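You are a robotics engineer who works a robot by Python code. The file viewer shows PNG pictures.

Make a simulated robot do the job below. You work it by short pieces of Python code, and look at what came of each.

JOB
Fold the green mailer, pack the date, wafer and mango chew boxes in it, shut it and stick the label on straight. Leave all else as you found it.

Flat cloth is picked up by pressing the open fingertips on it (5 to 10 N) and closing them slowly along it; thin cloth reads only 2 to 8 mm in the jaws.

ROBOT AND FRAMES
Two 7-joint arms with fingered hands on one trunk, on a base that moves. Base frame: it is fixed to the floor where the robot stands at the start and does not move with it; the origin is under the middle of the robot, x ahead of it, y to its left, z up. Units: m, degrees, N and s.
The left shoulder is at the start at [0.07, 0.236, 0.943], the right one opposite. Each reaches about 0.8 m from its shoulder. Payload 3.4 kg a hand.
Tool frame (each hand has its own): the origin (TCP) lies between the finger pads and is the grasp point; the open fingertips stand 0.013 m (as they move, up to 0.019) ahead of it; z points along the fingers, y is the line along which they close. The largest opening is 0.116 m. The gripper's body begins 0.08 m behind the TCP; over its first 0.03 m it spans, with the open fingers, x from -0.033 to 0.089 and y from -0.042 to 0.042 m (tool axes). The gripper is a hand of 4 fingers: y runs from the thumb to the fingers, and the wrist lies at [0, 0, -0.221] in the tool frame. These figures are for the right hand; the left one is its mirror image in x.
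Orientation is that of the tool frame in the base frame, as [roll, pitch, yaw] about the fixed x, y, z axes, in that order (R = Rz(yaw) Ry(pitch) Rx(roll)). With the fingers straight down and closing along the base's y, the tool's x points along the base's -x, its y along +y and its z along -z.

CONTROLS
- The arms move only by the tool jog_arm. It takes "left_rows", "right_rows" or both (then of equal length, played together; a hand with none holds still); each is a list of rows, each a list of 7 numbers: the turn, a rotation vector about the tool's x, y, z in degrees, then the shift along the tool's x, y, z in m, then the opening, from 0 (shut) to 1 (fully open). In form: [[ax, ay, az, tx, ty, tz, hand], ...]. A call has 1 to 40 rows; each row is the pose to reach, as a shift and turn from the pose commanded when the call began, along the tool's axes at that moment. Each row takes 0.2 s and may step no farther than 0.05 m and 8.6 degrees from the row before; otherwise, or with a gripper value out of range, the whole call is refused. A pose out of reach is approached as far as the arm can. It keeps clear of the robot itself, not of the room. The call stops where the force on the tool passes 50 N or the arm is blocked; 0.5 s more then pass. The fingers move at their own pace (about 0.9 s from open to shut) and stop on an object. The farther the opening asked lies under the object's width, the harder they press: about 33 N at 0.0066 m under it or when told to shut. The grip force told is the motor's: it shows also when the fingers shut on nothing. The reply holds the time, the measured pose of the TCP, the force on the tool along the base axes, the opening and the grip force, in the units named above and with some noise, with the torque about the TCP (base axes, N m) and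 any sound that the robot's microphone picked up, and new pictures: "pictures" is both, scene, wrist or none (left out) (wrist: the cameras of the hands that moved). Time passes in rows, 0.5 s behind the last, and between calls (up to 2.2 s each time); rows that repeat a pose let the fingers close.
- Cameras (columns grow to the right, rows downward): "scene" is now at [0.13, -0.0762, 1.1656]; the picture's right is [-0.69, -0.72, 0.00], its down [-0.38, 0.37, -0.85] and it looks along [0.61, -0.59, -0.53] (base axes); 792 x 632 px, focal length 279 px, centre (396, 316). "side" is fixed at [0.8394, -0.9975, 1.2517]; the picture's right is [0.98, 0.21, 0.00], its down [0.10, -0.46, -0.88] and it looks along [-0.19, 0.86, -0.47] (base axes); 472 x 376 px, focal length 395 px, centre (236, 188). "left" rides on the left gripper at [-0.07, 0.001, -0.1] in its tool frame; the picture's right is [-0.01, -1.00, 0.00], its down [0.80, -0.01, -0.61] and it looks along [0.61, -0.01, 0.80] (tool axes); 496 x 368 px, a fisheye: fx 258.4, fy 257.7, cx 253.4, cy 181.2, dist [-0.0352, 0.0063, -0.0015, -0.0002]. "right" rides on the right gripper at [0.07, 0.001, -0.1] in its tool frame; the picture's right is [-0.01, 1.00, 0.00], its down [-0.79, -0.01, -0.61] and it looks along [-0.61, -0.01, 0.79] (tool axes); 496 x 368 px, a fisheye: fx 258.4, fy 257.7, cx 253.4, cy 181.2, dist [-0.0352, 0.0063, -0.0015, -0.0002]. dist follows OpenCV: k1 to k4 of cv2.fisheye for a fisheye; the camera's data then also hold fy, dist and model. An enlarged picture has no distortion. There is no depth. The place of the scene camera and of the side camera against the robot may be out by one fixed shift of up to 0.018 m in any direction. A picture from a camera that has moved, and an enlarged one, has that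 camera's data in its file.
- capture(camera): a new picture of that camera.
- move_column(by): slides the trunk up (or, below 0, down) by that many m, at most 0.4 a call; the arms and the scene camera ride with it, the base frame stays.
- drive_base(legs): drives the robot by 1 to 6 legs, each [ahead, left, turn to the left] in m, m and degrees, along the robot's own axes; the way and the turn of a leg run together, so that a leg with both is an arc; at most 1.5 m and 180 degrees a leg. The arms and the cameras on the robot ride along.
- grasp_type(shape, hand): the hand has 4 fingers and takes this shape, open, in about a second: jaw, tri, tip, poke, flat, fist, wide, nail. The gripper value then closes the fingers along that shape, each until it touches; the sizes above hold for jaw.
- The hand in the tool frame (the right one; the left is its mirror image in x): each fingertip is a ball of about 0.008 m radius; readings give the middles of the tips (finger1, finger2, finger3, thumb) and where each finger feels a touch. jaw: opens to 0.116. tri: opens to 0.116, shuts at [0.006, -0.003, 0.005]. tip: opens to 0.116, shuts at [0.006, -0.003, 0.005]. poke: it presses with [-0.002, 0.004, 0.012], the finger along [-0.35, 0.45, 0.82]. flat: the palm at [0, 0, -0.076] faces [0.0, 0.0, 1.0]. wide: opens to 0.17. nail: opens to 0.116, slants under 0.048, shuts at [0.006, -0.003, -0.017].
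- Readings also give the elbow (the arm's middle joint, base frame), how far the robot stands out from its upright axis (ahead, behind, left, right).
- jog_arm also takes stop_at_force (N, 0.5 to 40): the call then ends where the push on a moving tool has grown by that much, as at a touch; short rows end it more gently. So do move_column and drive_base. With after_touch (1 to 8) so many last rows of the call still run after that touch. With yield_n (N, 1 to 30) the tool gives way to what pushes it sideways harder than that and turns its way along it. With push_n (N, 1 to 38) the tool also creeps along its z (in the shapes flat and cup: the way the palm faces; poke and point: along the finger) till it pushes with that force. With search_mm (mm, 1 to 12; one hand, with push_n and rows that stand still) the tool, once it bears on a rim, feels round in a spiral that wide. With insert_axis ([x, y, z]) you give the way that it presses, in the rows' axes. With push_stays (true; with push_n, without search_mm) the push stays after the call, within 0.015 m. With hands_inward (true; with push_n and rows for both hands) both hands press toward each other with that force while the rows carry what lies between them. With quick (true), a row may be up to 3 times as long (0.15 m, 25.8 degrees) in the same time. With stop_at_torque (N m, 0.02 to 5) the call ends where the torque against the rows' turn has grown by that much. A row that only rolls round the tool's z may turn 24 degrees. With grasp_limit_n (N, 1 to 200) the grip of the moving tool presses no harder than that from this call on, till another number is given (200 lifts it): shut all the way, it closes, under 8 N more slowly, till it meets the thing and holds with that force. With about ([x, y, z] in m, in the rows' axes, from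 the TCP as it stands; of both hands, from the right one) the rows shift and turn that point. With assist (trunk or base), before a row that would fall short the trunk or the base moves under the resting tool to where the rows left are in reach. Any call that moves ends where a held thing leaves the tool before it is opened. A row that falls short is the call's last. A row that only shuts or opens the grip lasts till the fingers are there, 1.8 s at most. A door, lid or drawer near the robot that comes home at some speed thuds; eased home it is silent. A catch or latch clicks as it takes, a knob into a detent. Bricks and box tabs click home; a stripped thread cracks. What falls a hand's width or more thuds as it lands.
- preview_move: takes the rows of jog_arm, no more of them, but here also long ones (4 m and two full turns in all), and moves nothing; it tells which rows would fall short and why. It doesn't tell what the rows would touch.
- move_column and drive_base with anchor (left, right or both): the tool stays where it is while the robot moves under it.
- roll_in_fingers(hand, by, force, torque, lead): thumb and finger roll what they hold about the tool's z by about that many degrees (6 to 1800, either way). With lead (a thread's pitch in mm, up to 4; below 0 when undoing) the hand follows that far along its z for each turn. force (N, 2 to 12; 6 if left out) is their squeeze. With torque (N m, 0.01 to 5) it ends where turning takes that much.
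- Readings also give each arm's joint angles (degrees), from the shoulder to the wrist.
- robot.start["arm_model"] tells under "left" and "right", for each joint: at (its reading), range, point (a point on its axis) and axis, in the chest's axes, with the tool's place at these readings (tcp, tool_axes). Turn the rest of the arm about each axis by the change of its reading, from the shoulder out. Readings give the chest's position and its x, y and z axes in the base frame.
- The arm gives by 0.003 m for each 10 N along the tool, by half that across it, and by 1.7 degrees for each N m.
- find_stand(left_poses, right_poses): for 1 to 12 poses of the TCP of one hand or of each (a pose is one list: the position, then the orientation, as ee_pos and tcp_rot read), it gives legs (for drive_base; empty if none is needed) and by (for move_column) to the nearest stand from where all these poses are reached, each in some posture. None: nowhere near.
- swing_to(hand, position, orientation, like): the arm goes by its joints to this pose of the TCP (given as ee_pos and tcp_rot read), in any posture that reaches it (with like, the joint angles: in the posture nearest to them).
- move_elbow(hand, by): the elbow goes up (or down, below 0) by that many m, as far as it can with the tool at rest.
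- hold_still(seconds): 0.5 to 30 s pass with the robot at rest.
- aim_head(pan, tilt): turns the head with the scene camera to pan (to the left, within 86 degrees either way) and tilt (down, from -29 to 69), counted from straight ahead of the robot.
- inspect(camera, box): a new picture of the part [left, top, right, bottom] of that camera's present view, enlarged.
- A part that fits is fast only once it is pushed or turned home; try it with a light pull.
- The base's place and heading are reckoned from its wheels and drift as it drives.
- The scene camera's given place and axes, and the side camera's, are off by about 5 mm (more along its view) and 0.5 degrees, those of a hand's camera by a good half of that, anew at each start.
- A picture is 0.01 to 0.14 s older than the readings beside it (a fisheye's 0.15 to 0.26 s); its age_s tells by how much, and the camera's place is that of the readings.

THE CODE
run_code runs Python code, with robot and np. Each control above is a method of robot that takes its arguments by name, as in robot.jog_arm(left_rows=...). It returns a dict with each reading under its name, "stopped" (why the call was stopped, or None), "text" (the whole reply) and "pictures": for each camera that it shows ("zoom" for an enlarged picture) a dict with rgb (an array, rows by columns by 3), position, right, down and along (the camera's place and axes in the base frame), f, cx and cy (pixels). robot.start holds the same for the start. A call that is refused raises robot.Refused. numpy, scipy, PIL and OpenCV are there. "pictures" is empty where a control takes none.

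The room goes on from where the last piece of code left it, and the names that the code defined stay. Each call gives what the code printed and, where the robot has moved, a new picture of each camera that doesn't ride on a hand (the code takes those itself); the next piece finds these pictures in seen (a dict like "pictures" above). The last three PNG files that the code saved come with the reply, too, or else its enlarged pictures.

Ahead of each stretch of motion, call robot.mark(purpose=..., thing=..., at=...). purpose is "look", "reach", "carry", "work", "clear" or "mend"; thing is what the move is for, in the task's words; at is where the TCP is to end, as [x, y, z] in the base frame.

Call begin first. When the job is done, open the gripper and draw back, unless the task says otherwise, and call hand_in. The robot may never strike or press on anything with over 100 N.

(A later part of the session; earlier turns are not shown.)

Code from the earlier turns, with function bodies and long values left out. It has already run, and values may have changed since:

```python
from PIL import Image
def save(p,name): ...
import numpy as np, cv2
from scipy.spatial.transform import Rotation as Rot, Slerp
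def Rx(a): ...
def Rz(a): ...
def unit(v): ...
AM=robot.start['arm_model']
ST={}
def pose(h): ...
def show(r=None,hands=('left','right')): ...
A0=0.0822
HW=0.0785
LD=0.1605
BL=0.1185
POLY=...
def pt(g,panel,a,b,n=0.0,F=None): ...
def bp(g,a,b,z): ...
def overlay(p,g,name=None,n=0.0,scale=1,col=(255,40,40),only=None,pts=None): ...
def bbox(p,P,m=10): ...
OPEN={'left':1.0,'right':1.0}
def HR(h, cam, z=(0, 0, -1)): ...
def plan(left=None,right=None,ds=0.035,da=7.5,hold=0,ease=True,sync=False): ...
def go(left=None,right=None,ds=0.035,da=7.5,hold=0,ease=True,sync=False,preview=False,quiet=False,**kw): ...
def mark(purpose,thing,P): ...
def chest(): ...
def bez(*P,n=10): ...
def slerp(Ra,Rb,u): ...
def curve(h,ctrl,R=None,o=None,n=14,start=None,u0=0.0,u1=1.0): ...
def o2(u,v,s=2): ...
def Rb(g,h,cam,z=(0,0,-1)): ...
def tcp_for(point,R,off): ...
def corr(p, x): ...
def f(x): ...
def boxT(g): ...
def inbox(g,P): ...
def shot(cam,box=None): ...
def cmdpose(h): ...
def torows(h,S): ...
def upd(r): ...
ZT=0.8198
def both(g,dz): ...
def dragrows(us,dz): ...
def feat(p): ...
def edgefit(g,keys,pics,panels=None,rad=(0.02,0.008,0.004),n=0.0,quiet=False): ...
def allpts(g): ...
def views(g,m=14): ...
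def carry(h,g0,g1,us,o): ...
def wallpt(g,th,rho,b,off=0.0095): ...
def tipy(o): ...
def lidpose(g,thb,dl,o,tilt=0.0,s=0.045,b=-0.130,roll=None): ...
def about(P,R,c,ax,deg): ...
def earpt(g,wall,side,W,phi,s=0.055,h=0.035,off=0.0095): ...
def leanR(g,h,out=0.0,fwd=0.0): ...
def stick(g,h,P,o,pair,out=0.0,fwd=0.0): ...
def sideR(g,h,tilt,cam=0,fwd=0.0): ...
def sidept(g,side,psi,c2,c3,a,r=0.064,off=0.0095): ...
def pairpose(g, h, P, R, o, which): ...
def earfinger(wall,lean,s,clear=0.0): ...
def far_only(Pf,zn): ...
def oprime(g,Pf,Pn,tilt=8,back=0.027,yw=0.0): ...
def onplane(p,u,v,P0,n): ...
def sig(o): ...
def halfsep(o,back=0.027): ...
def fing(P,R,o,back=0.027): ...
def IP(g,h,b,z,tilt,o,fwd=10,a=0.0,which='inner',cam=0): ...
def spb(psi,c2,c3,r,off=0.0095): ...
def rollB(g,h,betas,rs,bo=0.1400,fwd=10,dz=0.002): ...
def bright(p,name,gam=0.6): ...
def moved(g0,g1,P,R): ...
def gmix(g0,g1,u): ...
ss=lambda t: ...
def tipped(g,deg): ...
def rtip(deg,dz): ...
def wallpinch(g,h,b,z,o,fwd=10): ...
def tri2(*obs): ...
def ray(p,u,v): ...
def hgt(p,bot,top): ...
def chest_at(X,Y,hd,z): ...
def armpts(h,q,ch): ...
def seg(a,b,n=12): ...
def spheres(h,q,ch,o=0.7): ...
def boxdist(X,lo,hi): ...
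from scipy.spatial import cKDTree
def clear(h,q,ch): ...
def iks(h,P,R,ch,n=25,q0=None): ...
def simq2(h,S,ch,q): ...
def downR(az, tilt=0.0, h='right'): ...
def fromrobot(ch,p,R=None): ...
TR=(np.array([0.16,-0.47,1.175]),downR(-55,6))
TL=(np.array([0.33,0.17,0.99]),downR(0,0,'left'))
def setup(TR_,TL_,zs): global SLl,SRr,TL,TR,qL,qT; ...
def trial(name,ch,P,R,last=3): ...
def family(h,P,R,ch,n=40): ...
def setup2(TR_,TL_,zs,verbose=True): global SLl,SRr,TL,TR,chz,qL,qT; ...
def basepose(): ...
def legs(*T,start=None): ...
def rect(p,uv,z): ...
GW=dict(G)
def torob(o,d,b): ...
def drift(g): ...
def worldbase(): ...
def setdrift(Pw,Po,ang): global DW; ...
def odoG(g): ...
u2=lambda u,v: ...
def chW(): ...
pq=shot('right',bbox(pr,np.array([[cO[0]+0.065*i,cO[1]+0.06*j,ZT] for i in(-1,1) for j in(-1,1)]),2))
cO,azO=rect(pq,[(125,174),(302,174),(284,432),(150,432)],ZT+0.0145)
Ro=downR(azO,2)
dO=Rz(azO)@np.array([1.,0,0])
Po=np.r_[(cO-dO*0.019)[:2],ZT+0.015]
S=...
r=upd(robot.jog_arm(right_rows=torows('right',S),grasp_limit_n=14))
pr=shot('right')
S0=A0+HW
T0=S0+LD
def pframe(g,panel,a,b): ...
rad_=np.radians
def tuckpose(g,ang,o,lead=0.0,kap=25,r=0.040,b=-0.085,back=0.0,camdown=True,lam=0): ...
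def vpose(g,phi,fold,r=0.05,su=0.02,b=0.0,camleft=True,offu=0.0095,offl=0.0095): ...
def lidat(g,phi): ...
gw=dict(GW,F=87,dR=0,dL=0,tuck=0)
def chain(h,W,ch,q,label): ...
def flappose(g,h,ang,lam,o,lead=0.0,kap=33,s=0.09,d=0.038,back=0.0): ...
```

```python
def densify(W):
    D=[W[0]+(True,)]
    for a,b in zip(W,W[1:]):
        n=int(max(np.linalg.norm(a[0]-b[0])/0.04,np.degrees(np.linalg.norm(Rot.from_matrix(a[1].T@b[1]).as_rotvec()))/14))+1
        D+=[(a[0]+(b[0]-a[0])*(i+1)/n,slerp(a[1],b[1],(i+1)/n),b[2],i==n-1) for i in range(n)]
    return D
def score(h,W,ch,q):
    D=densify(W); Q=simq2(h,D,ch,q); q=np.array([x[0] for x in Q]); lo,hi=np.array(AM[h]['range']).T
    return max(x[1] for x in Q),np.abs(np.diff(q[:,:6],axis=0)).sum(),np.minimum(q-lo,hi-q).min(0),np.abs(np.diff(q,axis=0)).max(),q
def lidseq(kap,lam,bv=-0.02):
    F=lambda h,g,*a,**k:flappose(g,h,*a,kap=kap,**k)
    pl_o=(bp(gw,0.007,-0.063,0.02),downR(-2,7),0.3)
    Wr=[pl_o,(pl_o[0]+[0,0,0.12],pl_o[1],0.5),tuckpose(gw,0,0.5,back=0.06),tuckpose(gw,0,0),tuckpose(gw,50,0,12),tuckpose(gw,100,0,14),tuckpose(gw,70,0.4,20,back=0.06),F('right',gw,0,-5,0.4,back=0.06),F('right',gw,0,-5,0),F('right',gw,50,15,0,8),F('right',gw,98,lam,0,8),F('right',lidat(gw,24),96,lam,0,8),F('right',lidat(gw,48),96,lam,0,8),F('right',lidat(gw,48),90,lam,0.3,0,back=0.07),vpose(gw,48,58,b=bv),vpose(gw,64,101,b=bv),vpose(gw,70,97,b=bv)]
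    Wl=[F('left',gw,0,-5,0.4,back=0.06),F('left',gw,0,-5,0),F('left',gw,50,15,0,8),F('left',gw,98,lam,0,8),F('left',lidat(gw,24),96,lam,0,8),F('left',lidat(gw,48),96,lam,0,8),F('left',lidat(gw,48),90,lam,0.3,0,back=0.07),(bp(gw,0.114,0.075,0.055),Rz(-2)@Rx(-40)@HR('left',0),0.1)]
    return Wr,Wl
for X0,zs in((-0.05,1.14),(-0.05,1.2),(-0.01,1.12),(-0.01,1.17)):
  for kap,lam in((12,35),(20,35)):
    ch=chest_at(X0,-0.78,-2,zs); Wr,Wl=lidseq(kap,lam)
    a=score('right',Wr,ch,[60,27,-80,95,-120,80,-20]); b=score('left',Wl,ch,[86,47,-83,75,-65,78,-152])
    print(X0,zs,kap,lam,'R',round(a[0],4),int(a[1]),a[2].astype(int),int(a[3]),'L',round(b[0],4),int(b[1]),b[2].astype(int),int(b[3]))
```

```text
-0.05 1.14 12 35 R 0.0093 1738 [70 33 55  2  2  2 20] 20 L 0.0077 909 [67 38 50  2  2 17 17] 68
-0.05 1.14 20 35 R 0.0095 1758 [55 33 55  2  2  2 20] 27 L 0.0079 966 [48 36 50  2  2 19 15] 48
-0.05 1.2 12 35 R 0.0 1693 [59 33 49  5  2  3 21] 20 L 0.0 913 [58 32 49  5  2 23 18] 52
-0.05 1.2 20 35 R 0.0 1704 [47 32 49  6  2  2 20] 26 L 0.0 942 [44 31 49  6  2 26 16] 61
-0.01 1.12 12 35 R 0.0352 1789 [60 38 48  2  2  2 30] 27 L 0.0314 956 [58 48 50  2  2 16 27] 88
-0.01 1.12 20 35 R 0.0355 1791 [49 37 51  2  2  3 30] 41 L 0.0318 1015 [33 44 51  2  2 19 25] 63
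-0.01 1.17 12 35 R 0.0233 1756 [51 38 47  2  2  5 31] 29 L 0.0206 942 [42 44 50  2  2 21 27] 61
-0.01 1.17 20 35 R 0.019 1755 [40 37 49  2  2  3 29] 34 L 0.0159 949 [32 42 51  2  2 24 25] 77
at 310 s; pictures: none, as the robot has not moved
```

```python
def lidseq(kap,lam,bv=-0.02):
    F=lambda h,g,*a,**k:flappose(g,h,*a,kap=kap,**k)
    pl_o=(bp(gw,0.007,-0.063,0.02),downR(-2,7),0.3)
    Wr=[pl_o,(pl_o[0]+[0,0,0.12],pl_o[1],0.5),tuckpose(gw,0,0.5,back=0.06,lam=8),tuckpose(gw,0,0,lam=8),tuckpose(gw,50,0,12),tuckpose(gw,100,0,14),tuckpose(gw,70,0.4,20,back=0.06),F('right',gw,0,-15,0.4,back=0.06),F('right',gw,0,-15,0),F('right',gw,50,15,0,8),F('right',gw,98,lam,0,8),F('right',lidat(gw,24),96,lam,0,8),F('right',lidat(gw,48),96,lam,0,8),F('right',lidat(gw,48),90,lam,0.3,0,back=0.07),vpose(gw,48,58,b=bv),vpose(gw,64,101,b=bv),vpose(gw,70,97,b=bv)]
    Wl=[F('left',gw,0,-15,0.4,back=0.06),F('left',gw,0,-15,0),F('left',gw,50,15,0,8),F('left',gw,98,lam,0,8),F('left',lidat(gw,24),96,lam,0,8),F('left',lidat(gw,48),96,lam,0,8),F('left',lidat(gw,48),90,lam,0.3,0,back=0.07),(bp(gw,0.114,0.08,0.055),Rz(-2)@Rx(-40)@HR('left',0),0.1)]
    return Wr,Wl
for X0,zs in((-0.06,1.2),(-0.085,1.17)):
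    print('====',X0,zs)
    ch=chest_at(X0,-0.78,-2,zs); Wr,Wl=lidseq(12,35)
    chain('right',Wr,ch,[60,27,-80,95,-120,80,-20],'R'); chain('left',Wl,ch,[86,47,-83,75,-65,78,-152],'L')
```

```text
==== -0.06 1.2
R max err 0.0 0.0
    [  66   17  -81   76 -119   82  -31] 0.0 [ 0.462 -0.844  0.841] elb [ 0.25 -1.08  1.09]
    [  75   19  -74   83 -111   96  -29] 0.0 [ 0.462 -0.844  0.961] elb [ 0.26 -1.09  1.14]
    [ 70  28 -37  53 -71  85  26] 0.0 [ 0.56  -0.927  1.123] elb [ 0.24 -1.14  1.14]
    [ 66  24 -40  58 -73  79  29] 0.0 [ 0.56  -0.872  1.098] elb [ 0.24 -1.12  1.12]
    [ 41  34 -29  90 -78  55 -20] 0.0 [ 0.527 -0.871  1.086] elb [ 0.17 -1.16  1.04]
    [ 22  19 -13  87 -68  54 -94] 0.0 [ 0.516 -0.871  1.054] elb [ 0.12 -1.11  0.97]
    [ 21  35 -13  98 -69  53 -57] 0.0 [ 0.492 -0.924  1.077] elb [ 0.1  -1.17  1.  ]
    [  78   25  -55   65 -109   97 -144] 0.0 [ 0.552 -0.953  1.049] elb [ 0.25 -1.12  1.16]
    [  71   25  -57   69 -112   91 -142] 0.0 [ 0.547 -0.94   0.991] elb [ 0.25 -1.12  1.13]
    [  70   21  -49   60 -105  100  -91] 0.0 [ 0.519 -0.926  0.993] elb [ 0.25 -1.1   1.13]
    [  52   30  -39   89 -111   84  -38] 0.0 [ 0.511 -0.897  0.994] elb [ 0.2  -1.15  1.07]
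    [  27   45  -36  119 -133   55  -38] 0.0 [ 0.468 -0.897  0.967] elb [ 0.11 -1.2   1.03]
    [   0   39  -28  121 -162   27  -46] 0.0 [ 0.447 -0.896  0.932] elb [ 0.02 -1.18  0.98]
    [  -2   56  -27  137 -154   34  -48] 0.0 [ 0.386 -0.898  0.967] elb [ 0.01 -1.24  1.04]
    [  73   10  -64   83 -109  110 -114] 0.0 [ 0.411 -0.8    1.005] elb [ 0.27 -1.05  1.13]
    [  66   21  -89  120 -160   98  -88] 0.0 [ 0.397 -0.799  0.949] elb [ 0.24 -1.1   1.09]
    [  69   21  -97  120 -162   97  -81] 0.0 [ 0.391 -0.799  0.935] elb [ 0.24 -1.1   1.1 ]
L max err 0.0015 0.5
    [  97   34  -90   66  -81   81 -146] 0.0 [ 0.564 -0.617  1.049] elb [ 0.26 -0.43  1.23]
    [  92   34  -92   69  -84   75 -143] 0.0 [ 0.558 -0.629  0.991] elb [ 0.26 -0.42  1.21]
    [ 91  31 -91  60 -71  83 -95] 0.0 [ 0.529 -0.641  0.993] elb [ 0.27 -0.44  1.2 ]
    [ 89  48 -92  89 -75  56 -40] 0.0 [ 0.519 -0.67   0.994] elb [ 0.23 -0.37  1.19]
    [  76   65  -93  119 -126   30  -17] 0.0 [ 0.476 -0.667  0.967] elb [ 0.16 -0.31  1.16]
    [   0   49  -29  122 -162   22  -38] 0.0 [ 0.455 -0.666  0.932] elb [ 0.05 -0.35  1.01]
    [  -2   69  -27  137 -155   25  -38] 0.0 [ 0.395 -0.66   0.967] elb [ 0.05 -0.3   1.09]
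    [ 70   4 -44  12 -96  78 -94] 0.0015 [ 0.573 -0.706  0.876] elb [ 0.28 -0.55  1.13]
==== -0.085 1.17
R max err 0.0 0.0
    [  69   14  -79   71 -116   84  -35] 0.0 [ 0.462 -0.844  0.841] elb [ 0.23 -1.07  1.08]
    [  79   15  -73   75 -110   97  -34] 0.0 [ 0.462 -0.844  0.961] elb [ 0.24 -1.07  1.13]
    [ 80  20 -38  34 -74  90  21] 0.0 [ 0.56  -0.927  1.123] elb [ 0.23 -1.11  1.15]
    [ 75  18 -39  43 -75  83  25] 0.0 [ 0.56  -0.872  1.098] elb [ 0.23 -1.09  1.12]
    [ 48  30 -28  83 -79  59 -19] 0.0 [ 0.527 -0.871  1.086] elb [ 0.17 -1.15  1.03]
    [ 29  18 -13  83 -70  55 -90] 0.0 [ 0.516 -0.871  1.054] elb [ 0.12 -1.1   0.96]
    [ 29  33 -14  93 -72  56 -54] 0.0 [ 0.492 -0.924  1.077] elb [ 0.11 -1.17  0.98]
    [  85   18  -56   51 -109   97 -150] 0.0 [ 0.552 -0.953  1.049] elb [ 0.24 -1.09  1.16]
    [  78   20  -58   57 -110   92 -147] 0.0 [ 0.547 -0.94   0.991] elb [ 0.23 -1.1   1.13]
    [  79   15  -51   45 -105  101  -97] 0.0 [ 0.519 -0.926  0.993] elb [ 0.24 -1.08  1.13]
    [  60   27  -41   81 -108   85  -40] 0.0 [ 0.511 -0.897  0.994] elb [ 0.2  -1.13  1.06]
    [  35   43  -38  114 -128   58  -39] 0.0 [ 0.468 -0.897  0.967] elb [ 0.11 -1.2   1.01]
    [  11   43  -34  120 -161   30  -39] 0.0 [ 0.447 -0.896  0.932] elb [ 0.03 -1.2   0.97]
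    [  13   60  -34  135 -149   36  -43] 0.0 [ 0.386 -0.898  0.967] elb [ 0.02 -1.25  1.03]
    [  81    8  -67   74 -104  109 -117] 0.0 [ 0.411 -0.8    1.005] elb [ 0.25 -1.04  1.14]
    [  73   21  -88  117 -152   96  -89] 0.0 [ 0.397 -0.799  0.949] elb [ 0.23 -1.1   1.09]
    [  71   21  -91  118 -158   96  -86] 0.0 [ 0.391 -0.799  0.935] elb [ 0.22 -1.1   1.08]
L max err 0.0094 2.9
    [ 100   26  -91   51  -79   85 -152] 0.0 [ 0.564 -0.617  1.049] elb [ 0.25 -0.46  1.21]
    [  95   28  -92   58  -81   78 -149] 0.0 [ 0.558 -0.629  0.991] elb [ 0.25 -0.45  1.19]
    [  94   23  -91   46  -69   89 -100] 0.0 [ 0.529 -0.641  0.993] elb [ 0.26 -0.47  1.19]
    [ 92  43 -92  81 -72  60 -44] 0.0 [ 0.519 -0.67   0.994] elb [ 0.22 -0.39  1.18]
    [  83   63  -95  114 -116   31  -23] 0.0 [ 0.476 -0.667  0.967] elb [ 0.15 -0.32  1.15]
    [  14   55  -38  121 -162   24  -28] 0.0 [ 0.455 -0.666  0.932] elb [ 0.06 -0.33  1.01]
    [  19   73  -41  135 -149   26  -35] 0.0 [ 0.395 -0.66   0.967] elb [ 0.05 -0.29  1.09]
    [ 74   5 -50  11 -91  78 -92] 0.0094 [ 0.573 -0.706  0.876] elb [ 0.26 -0.55  1.11]
at 310 s; pictures: none, as the robot has not moved
```

```python
setdrift([0.612,0.347],cO,3.2); print(worldbase())
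ch=chest(); P0,R0=pose('right'); PT,RT=fromrobot(ch,TR[0],downR(-25,4))
W=curve('right',[P0+[0,0,0.22],np.r_[P0[:2]+[-0.03,-0.005],1.18],PT],RT,0.3,n=14,u0=0.3)
Q=simq2('right',W,ch,ST['right_joint angles']); print(min(clear('right',q,chW())['card'] for q,e,a in Q),min(clear('right',q,chW())['wall'] for q,e,a in Q))
mark('carry','mango chew box',bp(GW,0.007,-0.063,0.02))
r=go(right=W,ds=0.045,da=8)
if not r['stopped'] and ST['right_opening']>0.044:
    r=upd(robot.drive_base(legs=legs((-0.05,-0.67,88),(-0.045,-0.775,-1.5),start=worldbase()))); show(r); print(basepose(),worldbase())
    r=upd(robot.aim_head(pan=0,tilt=45))
G=odoG(dict(GW,F=88))
p=shot('scene'); pz=shot('scene',bbox(p,allpts(G),25))
G=edgefit(G,['x','y','yaw'],[pz],panels=['lid','tuck','dL','dR','oL','B','F','oR'],rad=(0.03,0.02,0.012,0.008,0.004))
overlay(pz,G,'a.png'); DW=drift(G); print(worldbase())
```

```text
[ 0.0263  0.0423 88.65  ]
0.059 0.053
t 312.8 stopped: None
R P [0.3928 0.3308 1.159 ] z [ 0.03  0.06 -1.  ] y [ 0.92 -0.4   0.01] F [ 0.3  0.2 -0.7] op 0.0486 g 14.6 q [80, 114, -63, 137, -78, 96, -40] elb [0.5  0.04 1.33]
   | right_touch: [[0.0191, 0.0281, 0.0054], [-0.0176, 0.0264, 0.0054], [-0.0196, -0.028, 0.0046], [0.0184, -0.0269, 0.0042]]
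   | right joints allow a turn about the tool's z of: [210.0, -130.0]
t 320.8 stopped: None
L P [ 0.2237 -0.3683  1.0081] z [-0.  0. -1.] y [-0.72  0.7   0.  ] F [-0.3  0.4  0.7] op 0.0462 g 0.1 q [82, 117, -100, 137, -100, 76, -24] elb [-0.06 -0.29  1.31]
R P [ 0.2574 -1.1827  1.1596] z [ 0.06 -0.03 -1.  ] y [-0.42 -0.91  0.  ] F [-0.3 -0.1 -0.9] op 0.0486 g 14.3 q [80, 114, -63, 137, -77, 96, -40] elb [-0.03 -1.28  1.33]
   | right_touch: [[0.0191, 0.028, 0.0053], [-0.018, 0.0283, 0.0049], [-0.019, -0.027, 0.0057], [0.0175, -0.0264, 0.0043]]
[-0.0265 -0.7887  0.45  ] [-0.0494 -0.7788 -2.75  ]
{'x': 0.4662, 'y': -0.769, 'yaw': 0.0357} n [197] med 0.93
[-0.0354 -0.7834 -1.6213]
at 323 s; pictures: scene, side, a.png
```

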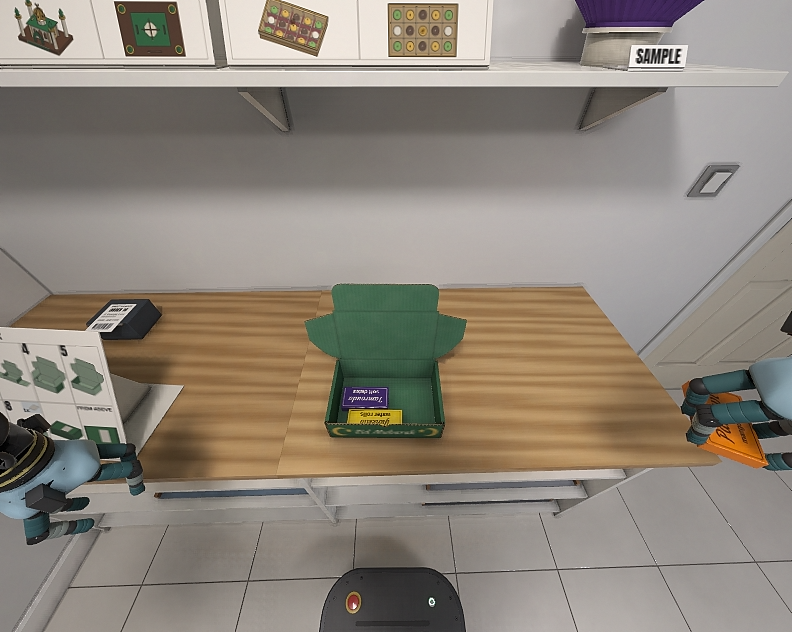

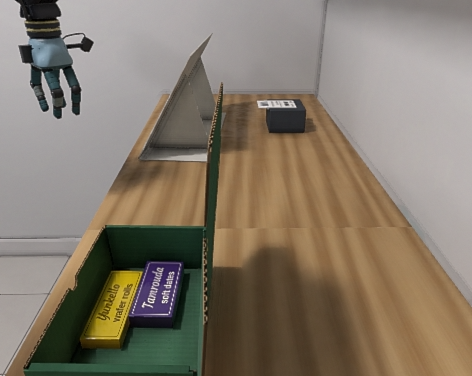

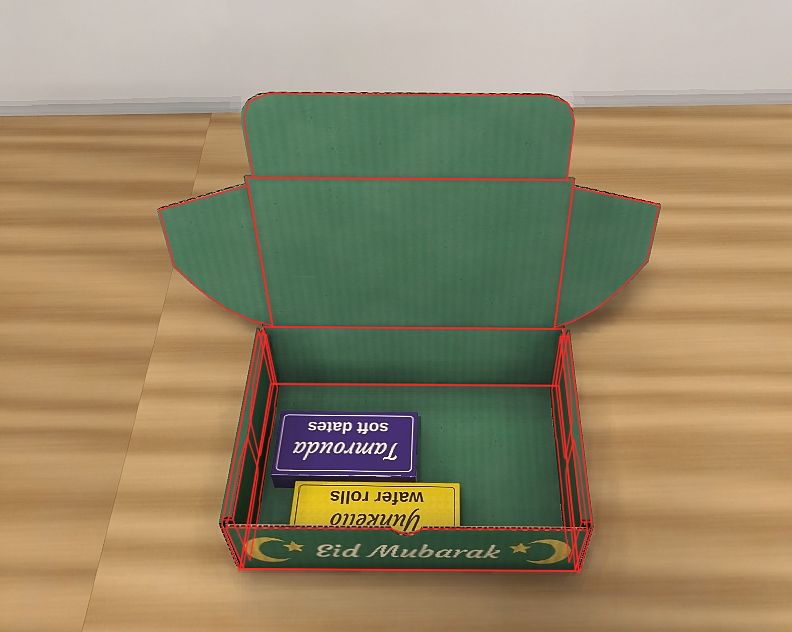

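```python
_shot0=shot
def shot(cam,box=None):
    p=_shot0(cam,box)
    if cam=='side':
        T=np.linalg.inv(DW); p=dict(p); p['position']=T[:3,:3]@p['position']+T[:3,3]
        for k in('right','down','along'): p[k]=T[:3,:3]@p[k]
    return p
Rd=Rz(G['yaw'])@Rx(-5)@downR(0,8); Pd=bp(G,0.010,-0.055,0.0228); print(Rd.round(2))
mark('carry','mango chew box',Pd)
r=upd(robot.move_column(by=1.20-ST['chest position'][2]))
P0,R0=pose('right')
W=curve('right',[P0+[0.09,0.1,0],np.r_[Pd[:2]+[-0.02,0],1.05],Pd+[-0.004,0.002,0.085]],Rd,0.3,n=12,u1=0.8)
r=go(right=W,ds=0.045)
pr=shot('right'); overlay(pr,G,'a.png',scale=2); v=views(G); overlay(v[0],G,'b.png'); overlay(v[1],G,'c.png')
```

```text
[[ 0.99  0.    0.14]
 [ 0.01 -1.   -0.09]
 [ 0.14  0.09 -0.99]]
t 328.2 stopped: None
R P [ 0.4732 -0.823   0.9288] z [ 0.14 -0.09 -0.99] y [ 0.   -1.    0.09] F [-0.3  0.2 -1. ] op 0.0485 g 14.1 q [80, 19, -88, 89, -108, 91, -20] elb [ 0.31 -1.08  1.16]
   | right_touch: [[0.0187, 0.0276, 0.0045], [-0.0188, 0.0278, 0.0046], [-0.0195, -0.0275, 0.0052], [0.0174, -0.0265, 0.004]]
   | right joints allow a turn about the tool's z of: [210.0, -150.0]
at 328 s; pictures: scene, side, a.png, b.png, c.png
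```

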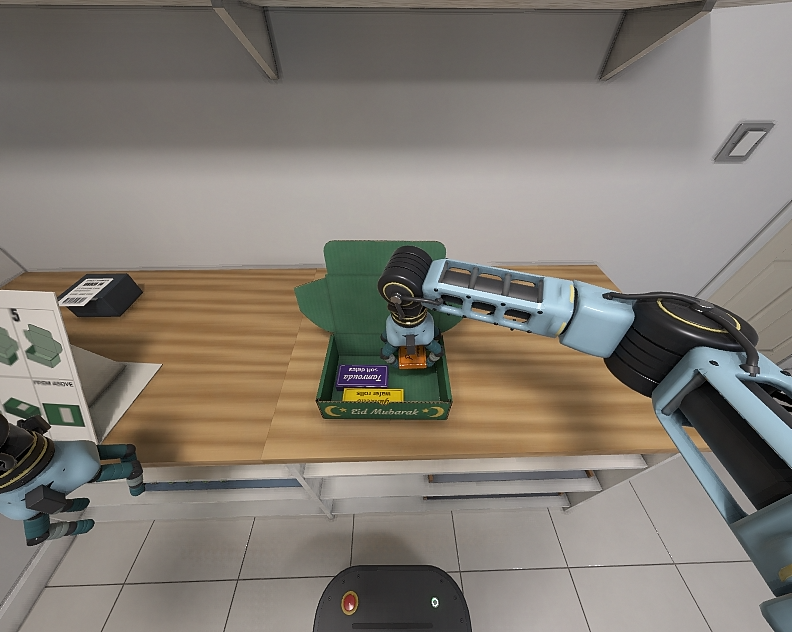

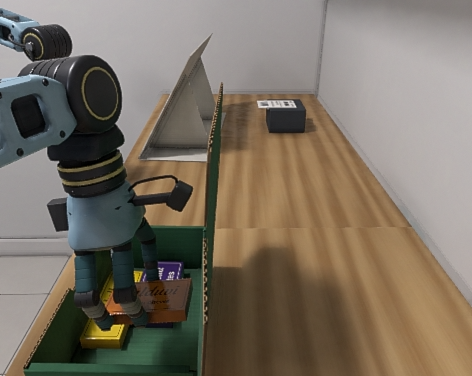

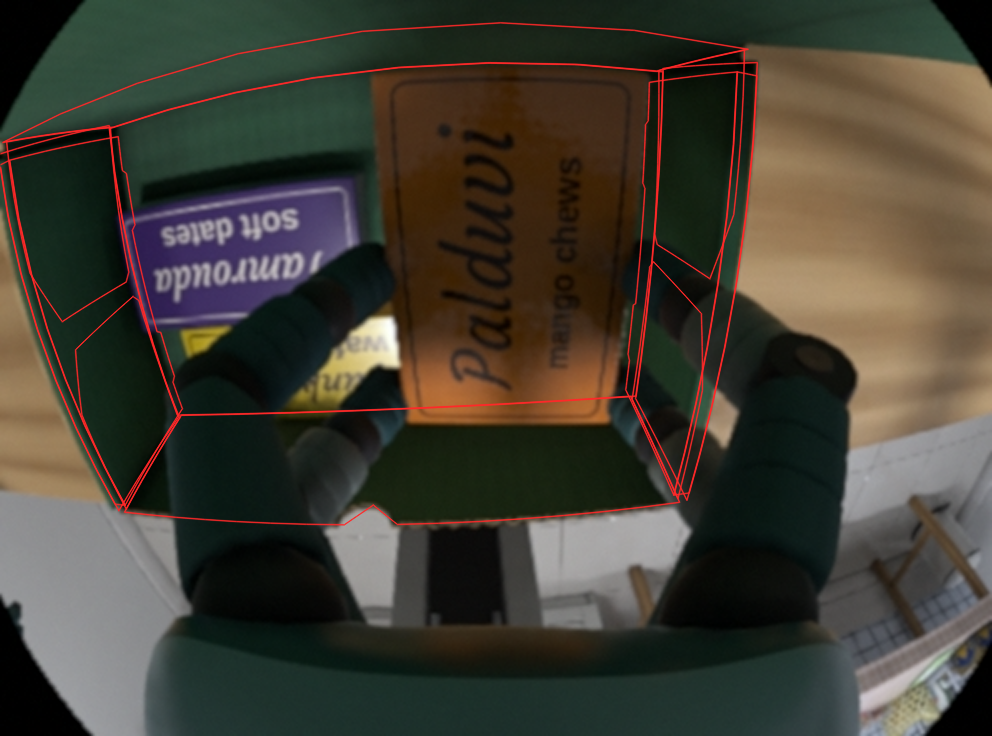

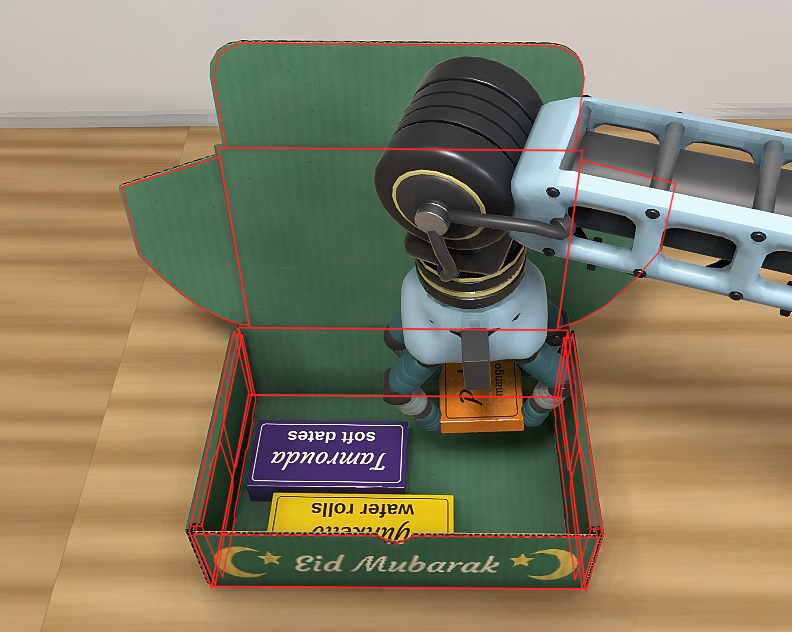

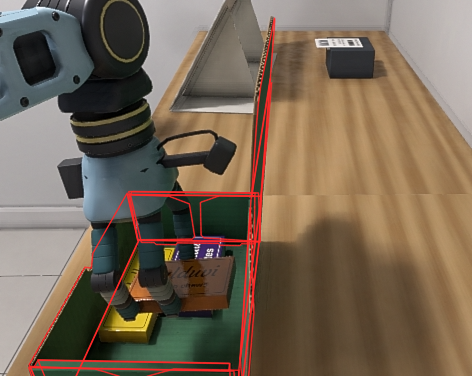

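```python
Pd=bp(G,0.010,-0.056,0.0228)
S=plan(right=[(Pd+[-0.001,0.001,0.05],Rd,0.3),(Pd+[0,0,0.012],Rd,0.3)],ds=0.022,ease=False)['right']+[(Pd+[0,0,0.005],Rd,0.3),(Pd+[0,0,0.001],Rd,0.3),(Pd,Rd,0.3)]
r=upd(robot.jog_arm(right_rows=torows('right',S))); show(r,('right',))
pr=shot('right'); bright(pr,'a.png',0.7); save(shot('side',[0,150,260,376]),'c.png')
```

```text
t 330.0 stopped: None
R P [ 0.4756 -0.8249  0.8431] z [ 0.14 -0.09 -0.99] y [ 0.   -1.    0.09] F [-0.4  0.1 -0.7] op 0.0485 g 14.1 q [73, 17, -93, 82, -114, 82, -21] elb [ 0.3  -1.07  1.12]
   | right_touch: [[0.019, 0.0277, 0.0055], [-0.0187, 0.0273, 0.005], [-0.0194, -0.0265, 0.0053], [0.0181, -0.0268, 0.0045]]
   | right joints allow a turn about the tool's z of: [220.0, -150.0]
at 330 s; pictures: scene, side, a.png, c.png
```

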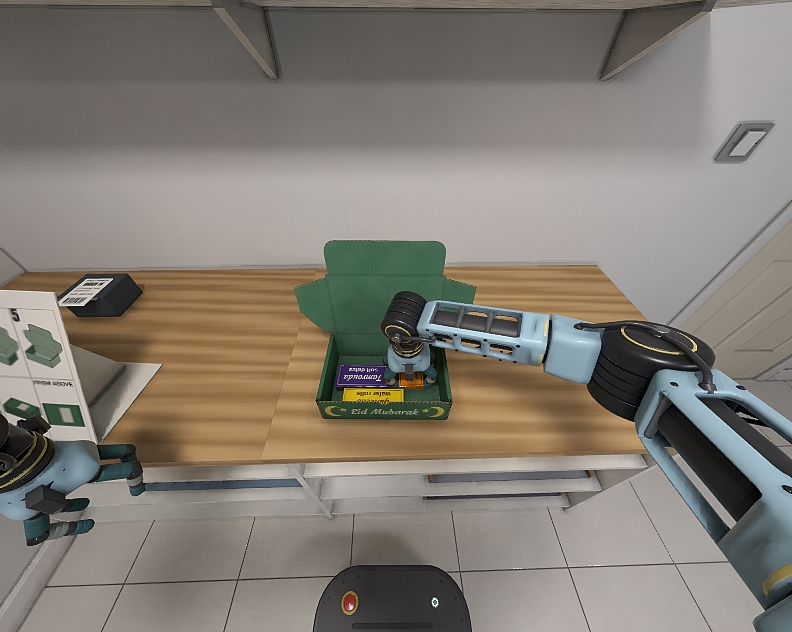

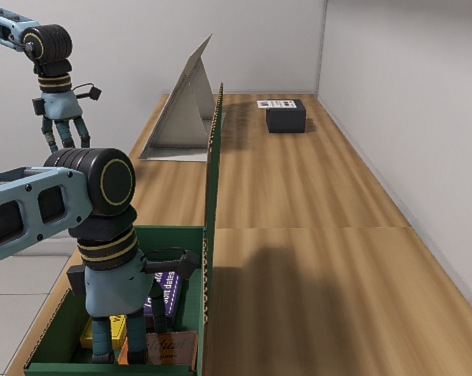

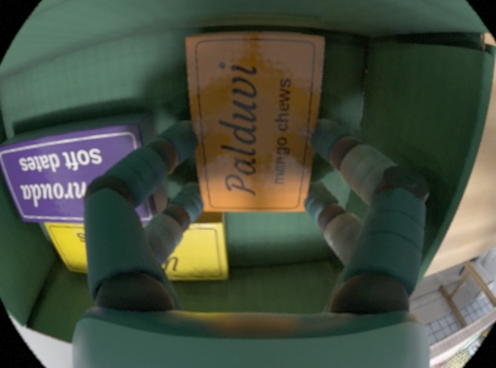

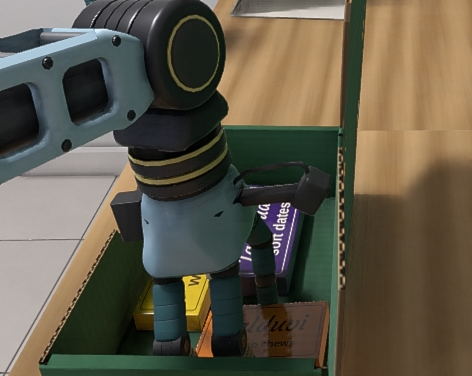

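```python
from matplotlib.path import Path as _MP
```

```text
Traceback (most recent call last):
  File "code148", line 1, in <module>
    from matplotlib.path import Path as _MP
ModuleNotFoundError: No module named 'matplotlib'
at 330 s; pictures: none, as the robot has not moved
```

```python
def _grid(poly,h=0.005):
    poly=np.array(poly,float); lo,hi=poly.min(0),poly.max(0); c=(poly*1000).astype('float32').reshape(-1,1,2)
    pts=[(a,b) for a in np.arange(lo[0],hi[0]+1e-9,h) for b in np.arange(lo[1],hi[1]+1e-9,h) if cv2.pointPolygonTest(c,(float(a*1000),float(b*1000)),False)>=0]
    for i in range(len(poly)):
        n=int(np.linalg.norm(poly[i]-poly[i-1])/0.003)+2; pts+=list(np.linspace(poly[i],poly[i-1],n))
    return np.array(pts)
GRID={k:_grid(v) for k,v in POLY.items() if k[0]!='e' and k!='base'}
def cloud(g):
    out={}
    for k,ab in GRID.items():
        o=pt(g,k,0,0); ea=pt(g,k,1,0)-o; eb=pt(g,k,0,1)-o; out[k]=o+ab[:,:1]*ea+ab[:,1:]*eb
    return out
def handsph(h,P,R,o):
    s=1 if h=='right' else -1; S=[]; sg_=rad_(sig(o))
    for x in(-0.019,0.019):
        for y in(-1,1):
            T=np.array([x,y*tipy(o),0.005]); K=T+0.053*np.array([0,y*np.sin(sg_),-np.cos(sg_)]); Bs=np.array([x,y*0.028,-0.086])
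            S+=[('tip',T,0.008)]+[('link',T+(K-T)*t,0.009) for t in(0.3,0.5,0.75)]+[('knuckle',K,0.012)]+[('prox',K+(Bs-K)*t,0.012) for t in(0.33,0.66,1)]
    S+=[('palm',np.array([x,y,z]),0.018) for x in(-0.016,0.016) for y in(-0.025,0,0.025) for z in(-0.094,-0.115)]
    S+=[('neck',np.array([0,0,z]),0.036) for z in(-0.14,-0.17)]+[('wrist',np.array([0,0,-0.221]),0.052),('cam',np.array([s*0.075,0,-0.108]),0.019),('cam',np.array([s*0.05,0,-0.118]),0.012)]+[('block',np.array([-s*0.047,0,z]),0.015) for z in(-0.108,-0.137)]
    return [n for n,_,_ in S],P+np.array([c for _,c,_ in S])@R.T,np.array([r_ for _,_,r_ in S])
def coll(h,w,g,skip=(),n=2,trees=None):
    names,C_,rr=handsph(h,*w[:3]); res=[]
    for k,X in (trees or {k:cKDTree(X) for k,X in cloud(g).items()}).items():
        d=X.query(C_)[0]-rr-0.0015
        for i in np.argsort(d):
            if (k,names[i]) in skip or (k,'*') in skip: continue
            res.append((round(float(d[i]),3),k,names[i])); break
    res.append((round(float((C_[:,2]-rr).min()-ZT),3),'table',names[int(np.argmin(C_[:,2]-rr))]))
    return sorted(res)[:n]
def collpath(h,W,g,skip=()):
    tr={k:cKDTree(X) for k,X in cloud(g).items()}
    return [coll(h,w,g,skip,1,tr)[0] for w in W]
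G=dict(G,dR=-2,dL=0,tuck=0)
v=views(G); G=edgefit(G,['B','lid','tuck','dL','dR'],v,panels=['lid','tuck','dL','dR'],rad=(0.008,0.004))
T1=tuckpose(G,0,0.4,back=0.055,lam=8)
SR=[(Pd+[0,0,-0.001],Rd,0.3),(Pd+[0,0,-0.001],Rd,0.52),(Pd+[-0.002,0.001,0.014],Rd,0.52),(Pd+[-0.006,0.003,0.045],Rd,0.52),(Pd+[-0.012,0.002,0.085],Rd,0.52)]
SR+=curve('right',[Pd+[-0.03,0,0.19],Pd+[-0.03,-0.10,0.29],T1[0]+[-0.04,-0.035,0.012],T1[0]],T1[1],0.4,n=15,start=SR[-1],u0=0.07,u1=0.93)
print(collpath('right',SR,G))
F1=flappose(G,'left',0,-12,0.4,kap=14,back=0.075); Pl,Rl=pose('left')
SL=[(Pl,Rl,0.4)]+curve('left',[Pl+[0.04,-0.06,0.1],F1[0]+[-0.12,0.06,0.03],F1[0]],F1[1],0.4,n=len(SR)-1)
print(collpath('left',SL,G))
for h,S in(('right',SR),('left',SL)):
    Q=simq2(h,S,chest(),ST[h+'_joint angles']); print(h,np.round(Q[-1][0]),max(e for q,e,a in Q),min(clear(h,q,chW())['card'] for q,e,a in Q),np.round(max(np.degrees(np.linalg.norm(Rot.from_matrix(a[1].T@b[1]).as_rotvec())) for a,b in zip(S,S[1:])),1),np.round(max(np.linalg.norm(a[0]-b[0]) for a,b in zip(S,S[1:])),3))
for th in(0,30,60,85,102): print(th,coll('right',tuckpose(G,th,0,14*min(1,th/30)),dict(G,tuck=th),skip=[('tuck','tip')],n=3))
```

```text
{'B': 85.4827, 'lid': -0.7093, 'tuck': 0.0224, 'dL': 2.2309, 'dR': -5.4535} n [46, 158] med 0.67
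[(0.004, 'lid', 'cam'), (0.003, 'iR', 'knuckle'), (0.005, 'iR', 'knuckle'), (0.014, 'lid', 'cam'), (0.023, 'lid', 'cam'), (0.03, 'tuck', 'cam'), (0.027, 'tuck', 'cam'), (0.024, 'tuck', 'cam'), (0.026, 'tuck', 'cam'), (0.044, 'tuck', 'cam'), (0.043, 'tuck', 'knuckle'), (0.034, 'tuck', 'knuckle'), (0.034, 'tuck', 'knuckle'), (0.035, 'tuck', 'link'), (0.033, 'tuck', 'tip'), (0.03, 'tuck', 'tip'), (0.025, 'tuck', 'tip'), (0.026, 'tuck', 'tip'), (0.03, 'tuck', 'tip'), (0.026, 'tuck', 'tip')]
[(0.074, 'table', 'tip'), (0.09, 'table', 'tip'), (0.104, 'table', 'tip'), (0.119, 'table', 'tip'), (0.133, 'table', 'tip'), (0.146, 'table', 'tip'), (0.159, 'table', 'tip'), (0.171, 'table', 'tip'), (0.18, 'oL', 'tip'), (0.174, 'oL', 'tip'), (0.17, 'oL', 'tip'), (0.155, 'dL', 'tip'), (0.128, 'dL', 'tip'), (0.101, 'dL', 'tip'), (0.077, 'dL', 'tip'), (0.056, 'dL', 'tip'), (0.04, 'dL', 'tip'), (0.032, 'dL', 'tip'), (0.03, 'dL', 'tip'), (0.024, 'dL', 'tip')]
right [ 72.  40. -54.  67. -55.  75.  28.] 1.1490052941020716e-06 0.543 9.2 0.04
left [  94.   37.  -81.   70.  -83.   88. -144.] 2.476922293717634e-06 0.146 7.1 0.026
0 [(0.008, 'tuck', 'link'), (0.014, 'lid', 'tip'), (0.031, 'dR', 'tip')]
30 [(0.003, 'tuck', 'link'), (0.011, 'lid', 'tip'), (0.024, 'dR', 'link')]
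60 [(0.003, 'tuck', 'link'), (0.011, 'lid', 'tip'), (0.021, 'dR', 'link')]
85 [(0.003, 'tuck', 'link'), (0.011, 'lid', 'tip'), (0.017, 'dR', 'link')]
102 [(0.003, 'tuck', 'link'), (0.006, 'dR', 'knuckle'), (0.007, 'lid', 'knuckle')]
at 330 s; pictures: 619_zoom.png, 621_zoom.png
```

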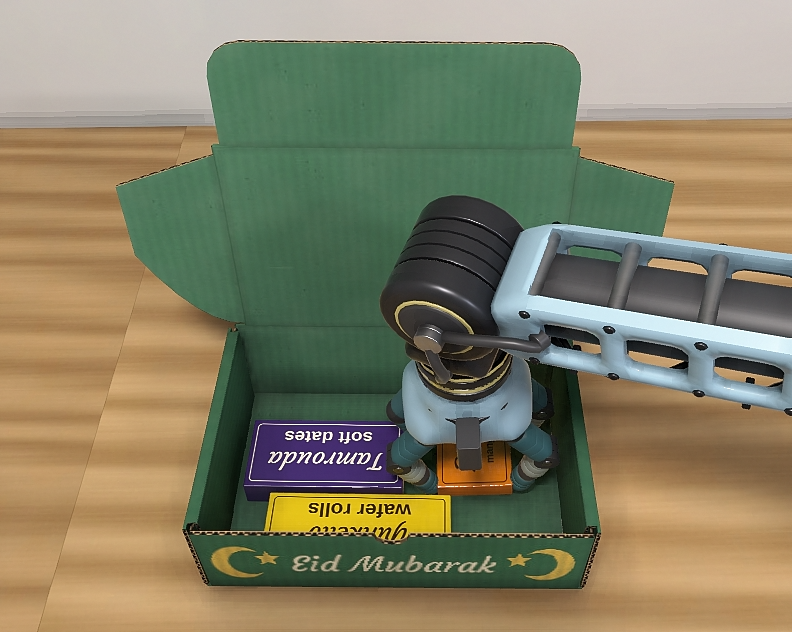

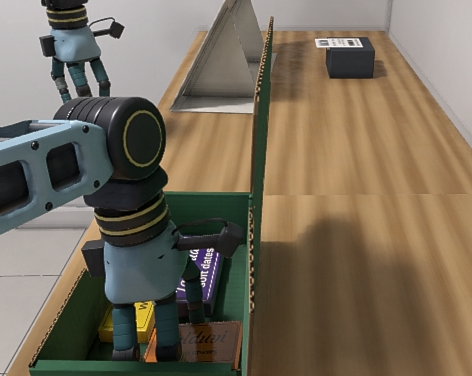

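```python
SR=SR[:5]+curve('right',[Pd+[-0.03,0,0.19],Pd+[-0.03,-0.10,0.29],T1[0]+[-0.04,-0.035,0.012],T1[0]],T1[1],0.4,n=17,start=SR[4],u0=0.06,u1=0.95)
SL=[(Pl,Rl,0.4)]+curve('left',[Pl+[0.04,-0.06,0.1],F1[0]+[-0.12,0.06,0.03],F1[0]],F1[1],0.4,n=len(SR)-1)
print(min(collpath('right',SR[4:],G)))
mark('reach','tuck flap of the green mailer',tuckpose(G,0,0)[0])
r=upd(robot.jog_arm(left_rows=torows('left',SL),right_rows=torows('right',SR))); OPEN.update(left=0.4,right=0.4); show(r)
v=views(G); pr=shot('right'); pl=shot('left')
overlay(v[0],G,'a.png'); overlay(v[1],G,'b.png')
Image.fromarray(np.hstack([overlay(pl,G),overlay(pr,G)])).save('c.png')
```

```text
(0.023, 'lid', 'cam')
t 335.6 stopped: None
L P [ 0.5675 -0.5952  1.0633] z [ 0.12 -0.23 -0.97] y [0.99 0.05 0.11] F [ 0.2 -0.1  0.4] op 0.0462 g 0.1 q [93, 37, -80, 72, -84, 88, -144] elb [ 0.27 -0.4   1.22]
R P [ 0.5739 -0.9044  1.1202] z [ 0.1   0.9  -0.43] y [-0.99  0.13  0.03] F [-0.1 -0.5  0.4] op 0.0465 g 0.0 q [71, 41, -52, 69, -57, 74, 30] elb [ 0.26 -1.18  1.14]
   | left joints allow a turn about the tool's z of: [20.0, -320.0]
   | right joints allow a turn about the tool's z of: [150.0, -200.0]
at 336 s; pictures: scene, side, a.png, b.png, c.png
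```

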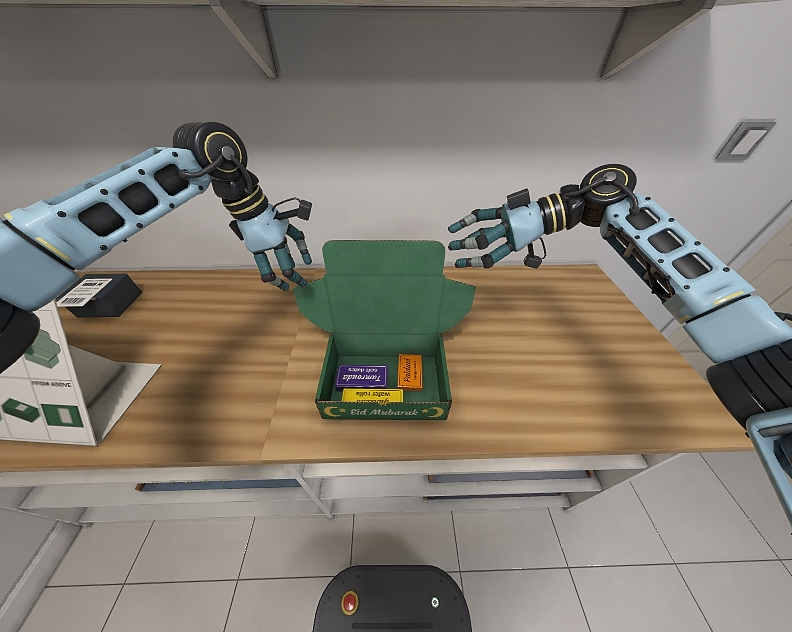

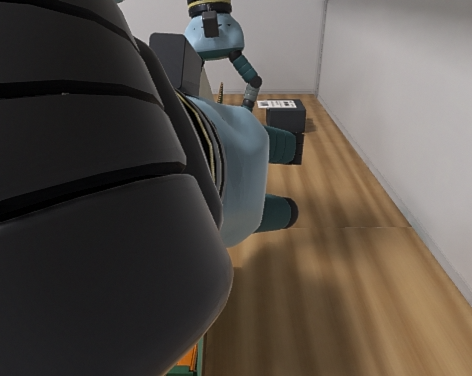

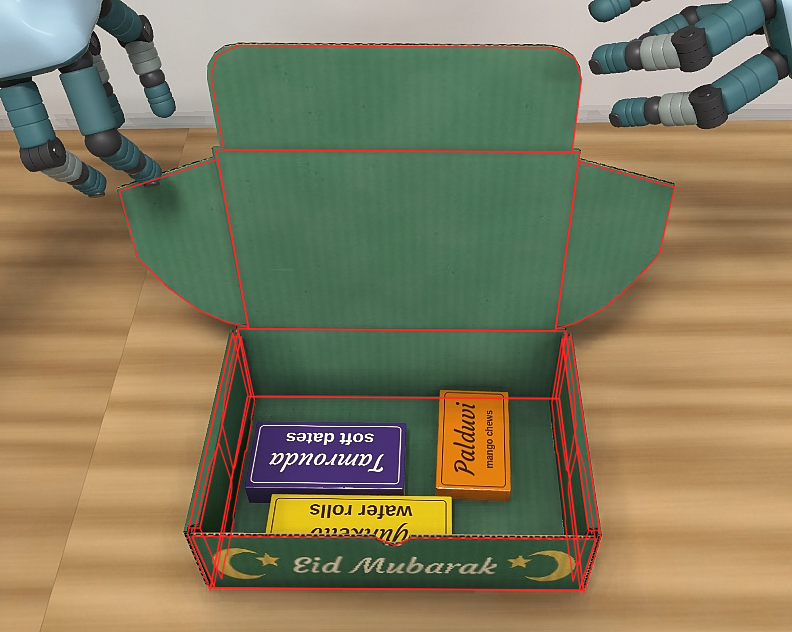

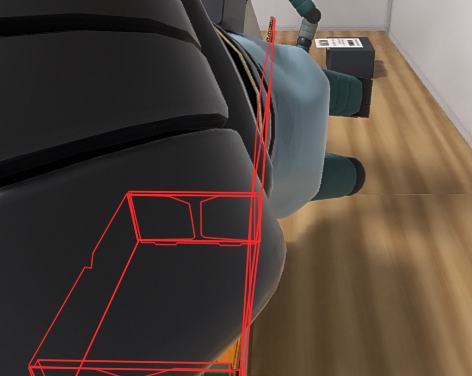

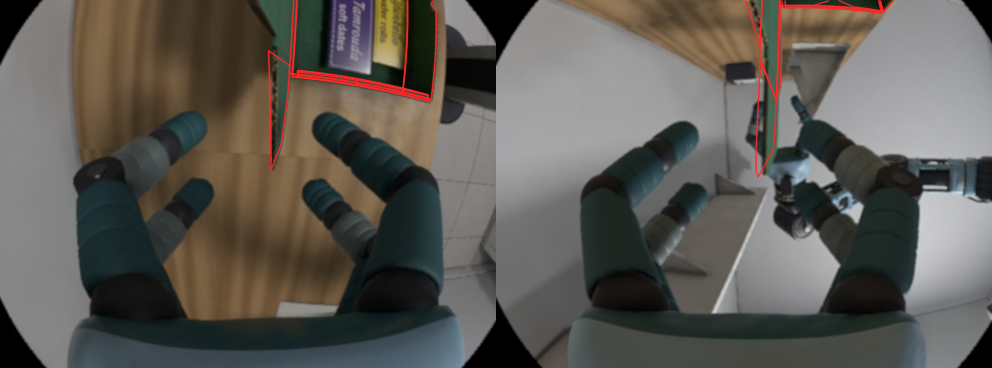

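```python
zr=shot('right',[200,0,340,190]); zl=shot('left',[210,0,350,190])
def br(p,g=0.6):
    q=dict(p); q['rgb']=np.clip((np.array(p['rgb'])/255.)**g*255,0,255).astype('uint8'); return q
overlay(br(zr),G,'a.png',scale=1.6,only=['lid','tuck','dR','B']); overlay(br(zl),G,'b.png',scale=1.6,only=['lid','tuck','dL','B','oL'])
```

```text
at 336 s; pictures: a.png, b.png
```

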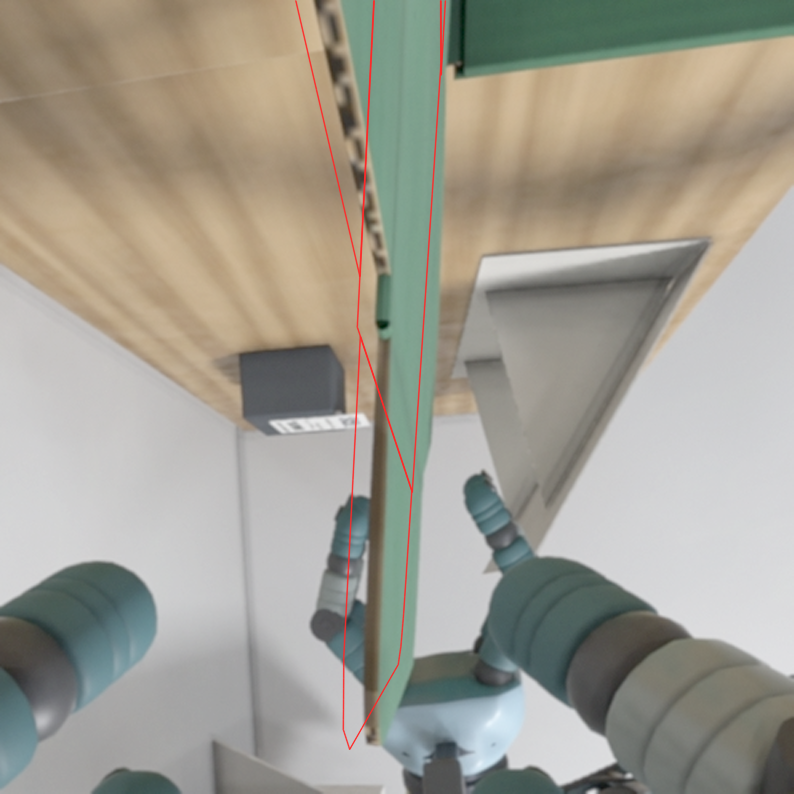

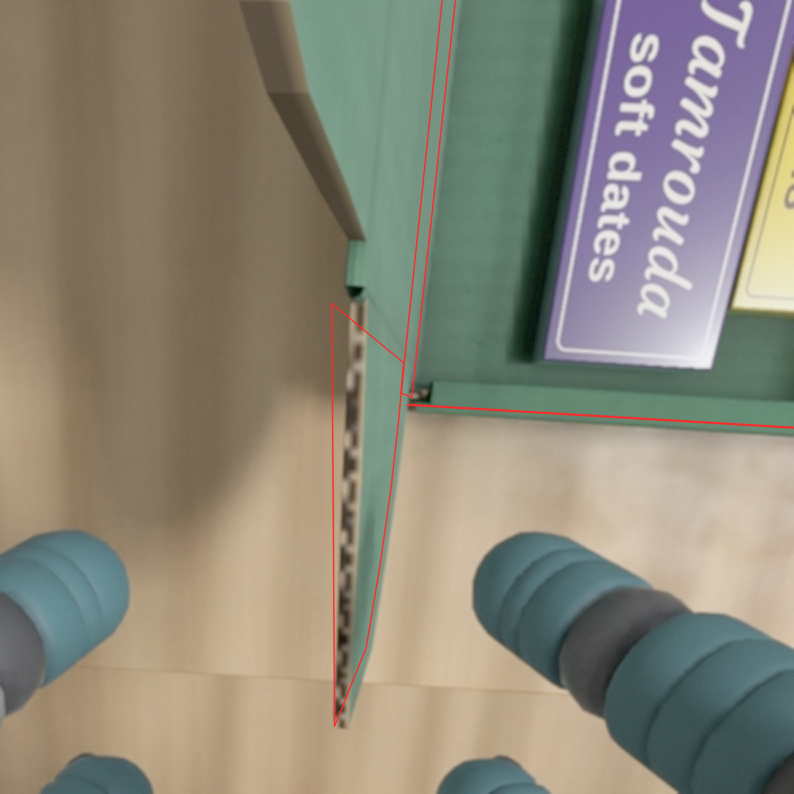

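```python
G=dict(G,x=G['x']-0.001,lid=-0.1,dL=0.5,dR=-5)
dn=np.array([0,0,-0.001])
S=[tuckpose(G,0,0.4,back=0.04,lam=7),tuckpose(G,0,0.35,back=0.018,lam=5),tuckpose(G,0,0.25,back=0.004,lam=3),tuckpose(G,0,0.2,lam=2),tuckpose(G,0,0.0,lam=2),tuckpose(G,0,0.0,lam=2)]
mark('reach','tuck flap of the green mailer',S[-1][0])
r=upd(robot.jog_arm(right_rows=torows('right',S),grasp_limit_n=32)); OPEN['right']=0.0; show(r,('right',))
ths=[1,3,7,12,19,26,33,40,47,54,61,67,70]
S=[tuckpose(G,th,0,lead=min(11,3+th*0.6) if th<15 else 11) for th in ths]; S=[(P+dn,R,o) for P,R,o in S]
print(np.round([np.degrees(np.linalg.norm(Rot.from_matrix(a[1].T@b[1]).as_rotvec())) for a,b in zip([pose('right')]+S,S)],1))
mark('work','tuck flap of the green mailer',S[-1][0])
r=upd(robot.jog_arm(right_rows=torows('right',S))); show(r,('right',)); print(ST['right_fingertips'],ST['right_moment'])
g=dict(G,tuck=70); v=views(g); pr=shot('right'); pl=shot('left')
overlay(v[0],g,'a.png'); overlay(v[1],g,'b.png')
Image.fromarray(np.hstack([overlay(br(pl),g),overlay(br(pr),g)])).save('c.png')
```

```text
t 338.9 stopped: None
R P [ 0.5684 -0.8551  1.0993] z [-0.    0.91 -0.42] y [-1.    0.03  0.07] F [-0.8  0.3 -0.4] op 0.0 g 32.0 q [71, 33, -54, 64, -57, 76, 27] elb [ 0.28 -1.15  1.14]
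   | left_mean force: [-0.11, 0.15, -0.09]
   | right_mean force: [-0.55, 0.07, 0.08]
   | right_touch: [[0.0196, 0.0017, 0.0038], [-0.0189, 0.0024, 0.004], [-0.0185, -0.0005, 0.0038], [0.0181, -0.0011, 0.0029]]
   | right joints allow a turn about the tool's z of: [150.0, -200.0]
[4.1 3.2 6.4 8.  7.8 7.  7.  7.  7.  7.  7.  6.  3. ]
t 342.0 stopped: None
R P [ 0.5274 -0.8588  1.0747] z [ 0.41  0.91 -0.09] y [-0.24  0.01 -0.97] F [ 0.4 -1.   1. ] op 0.0 g 31.8 q [32, 46, -34, 103, -63, 36, -47] elb [ 0.17 -1.21  1.04]
   | right_touch: [[0.0189, 0.002, 0.0048], [-0.0181, -0.0001, 0.0038], [-0.0192, -0.0031, 0.0043], [0.018, -0.001, 0.0019]]
   | right joints allow a turn about the tool's z of: [310.0, -130.0]
[[0.0188, 0.0068, 0.0039], [-0.0192, 0.0035, 0.0027], [-0.0183, -0.007, 0.0051], [0.0191, -0.0065, 0.0031]] [0.1, 0.27, 0.16]
at 342 s; pictures: scene, side, a.png, b.png, c.png
```

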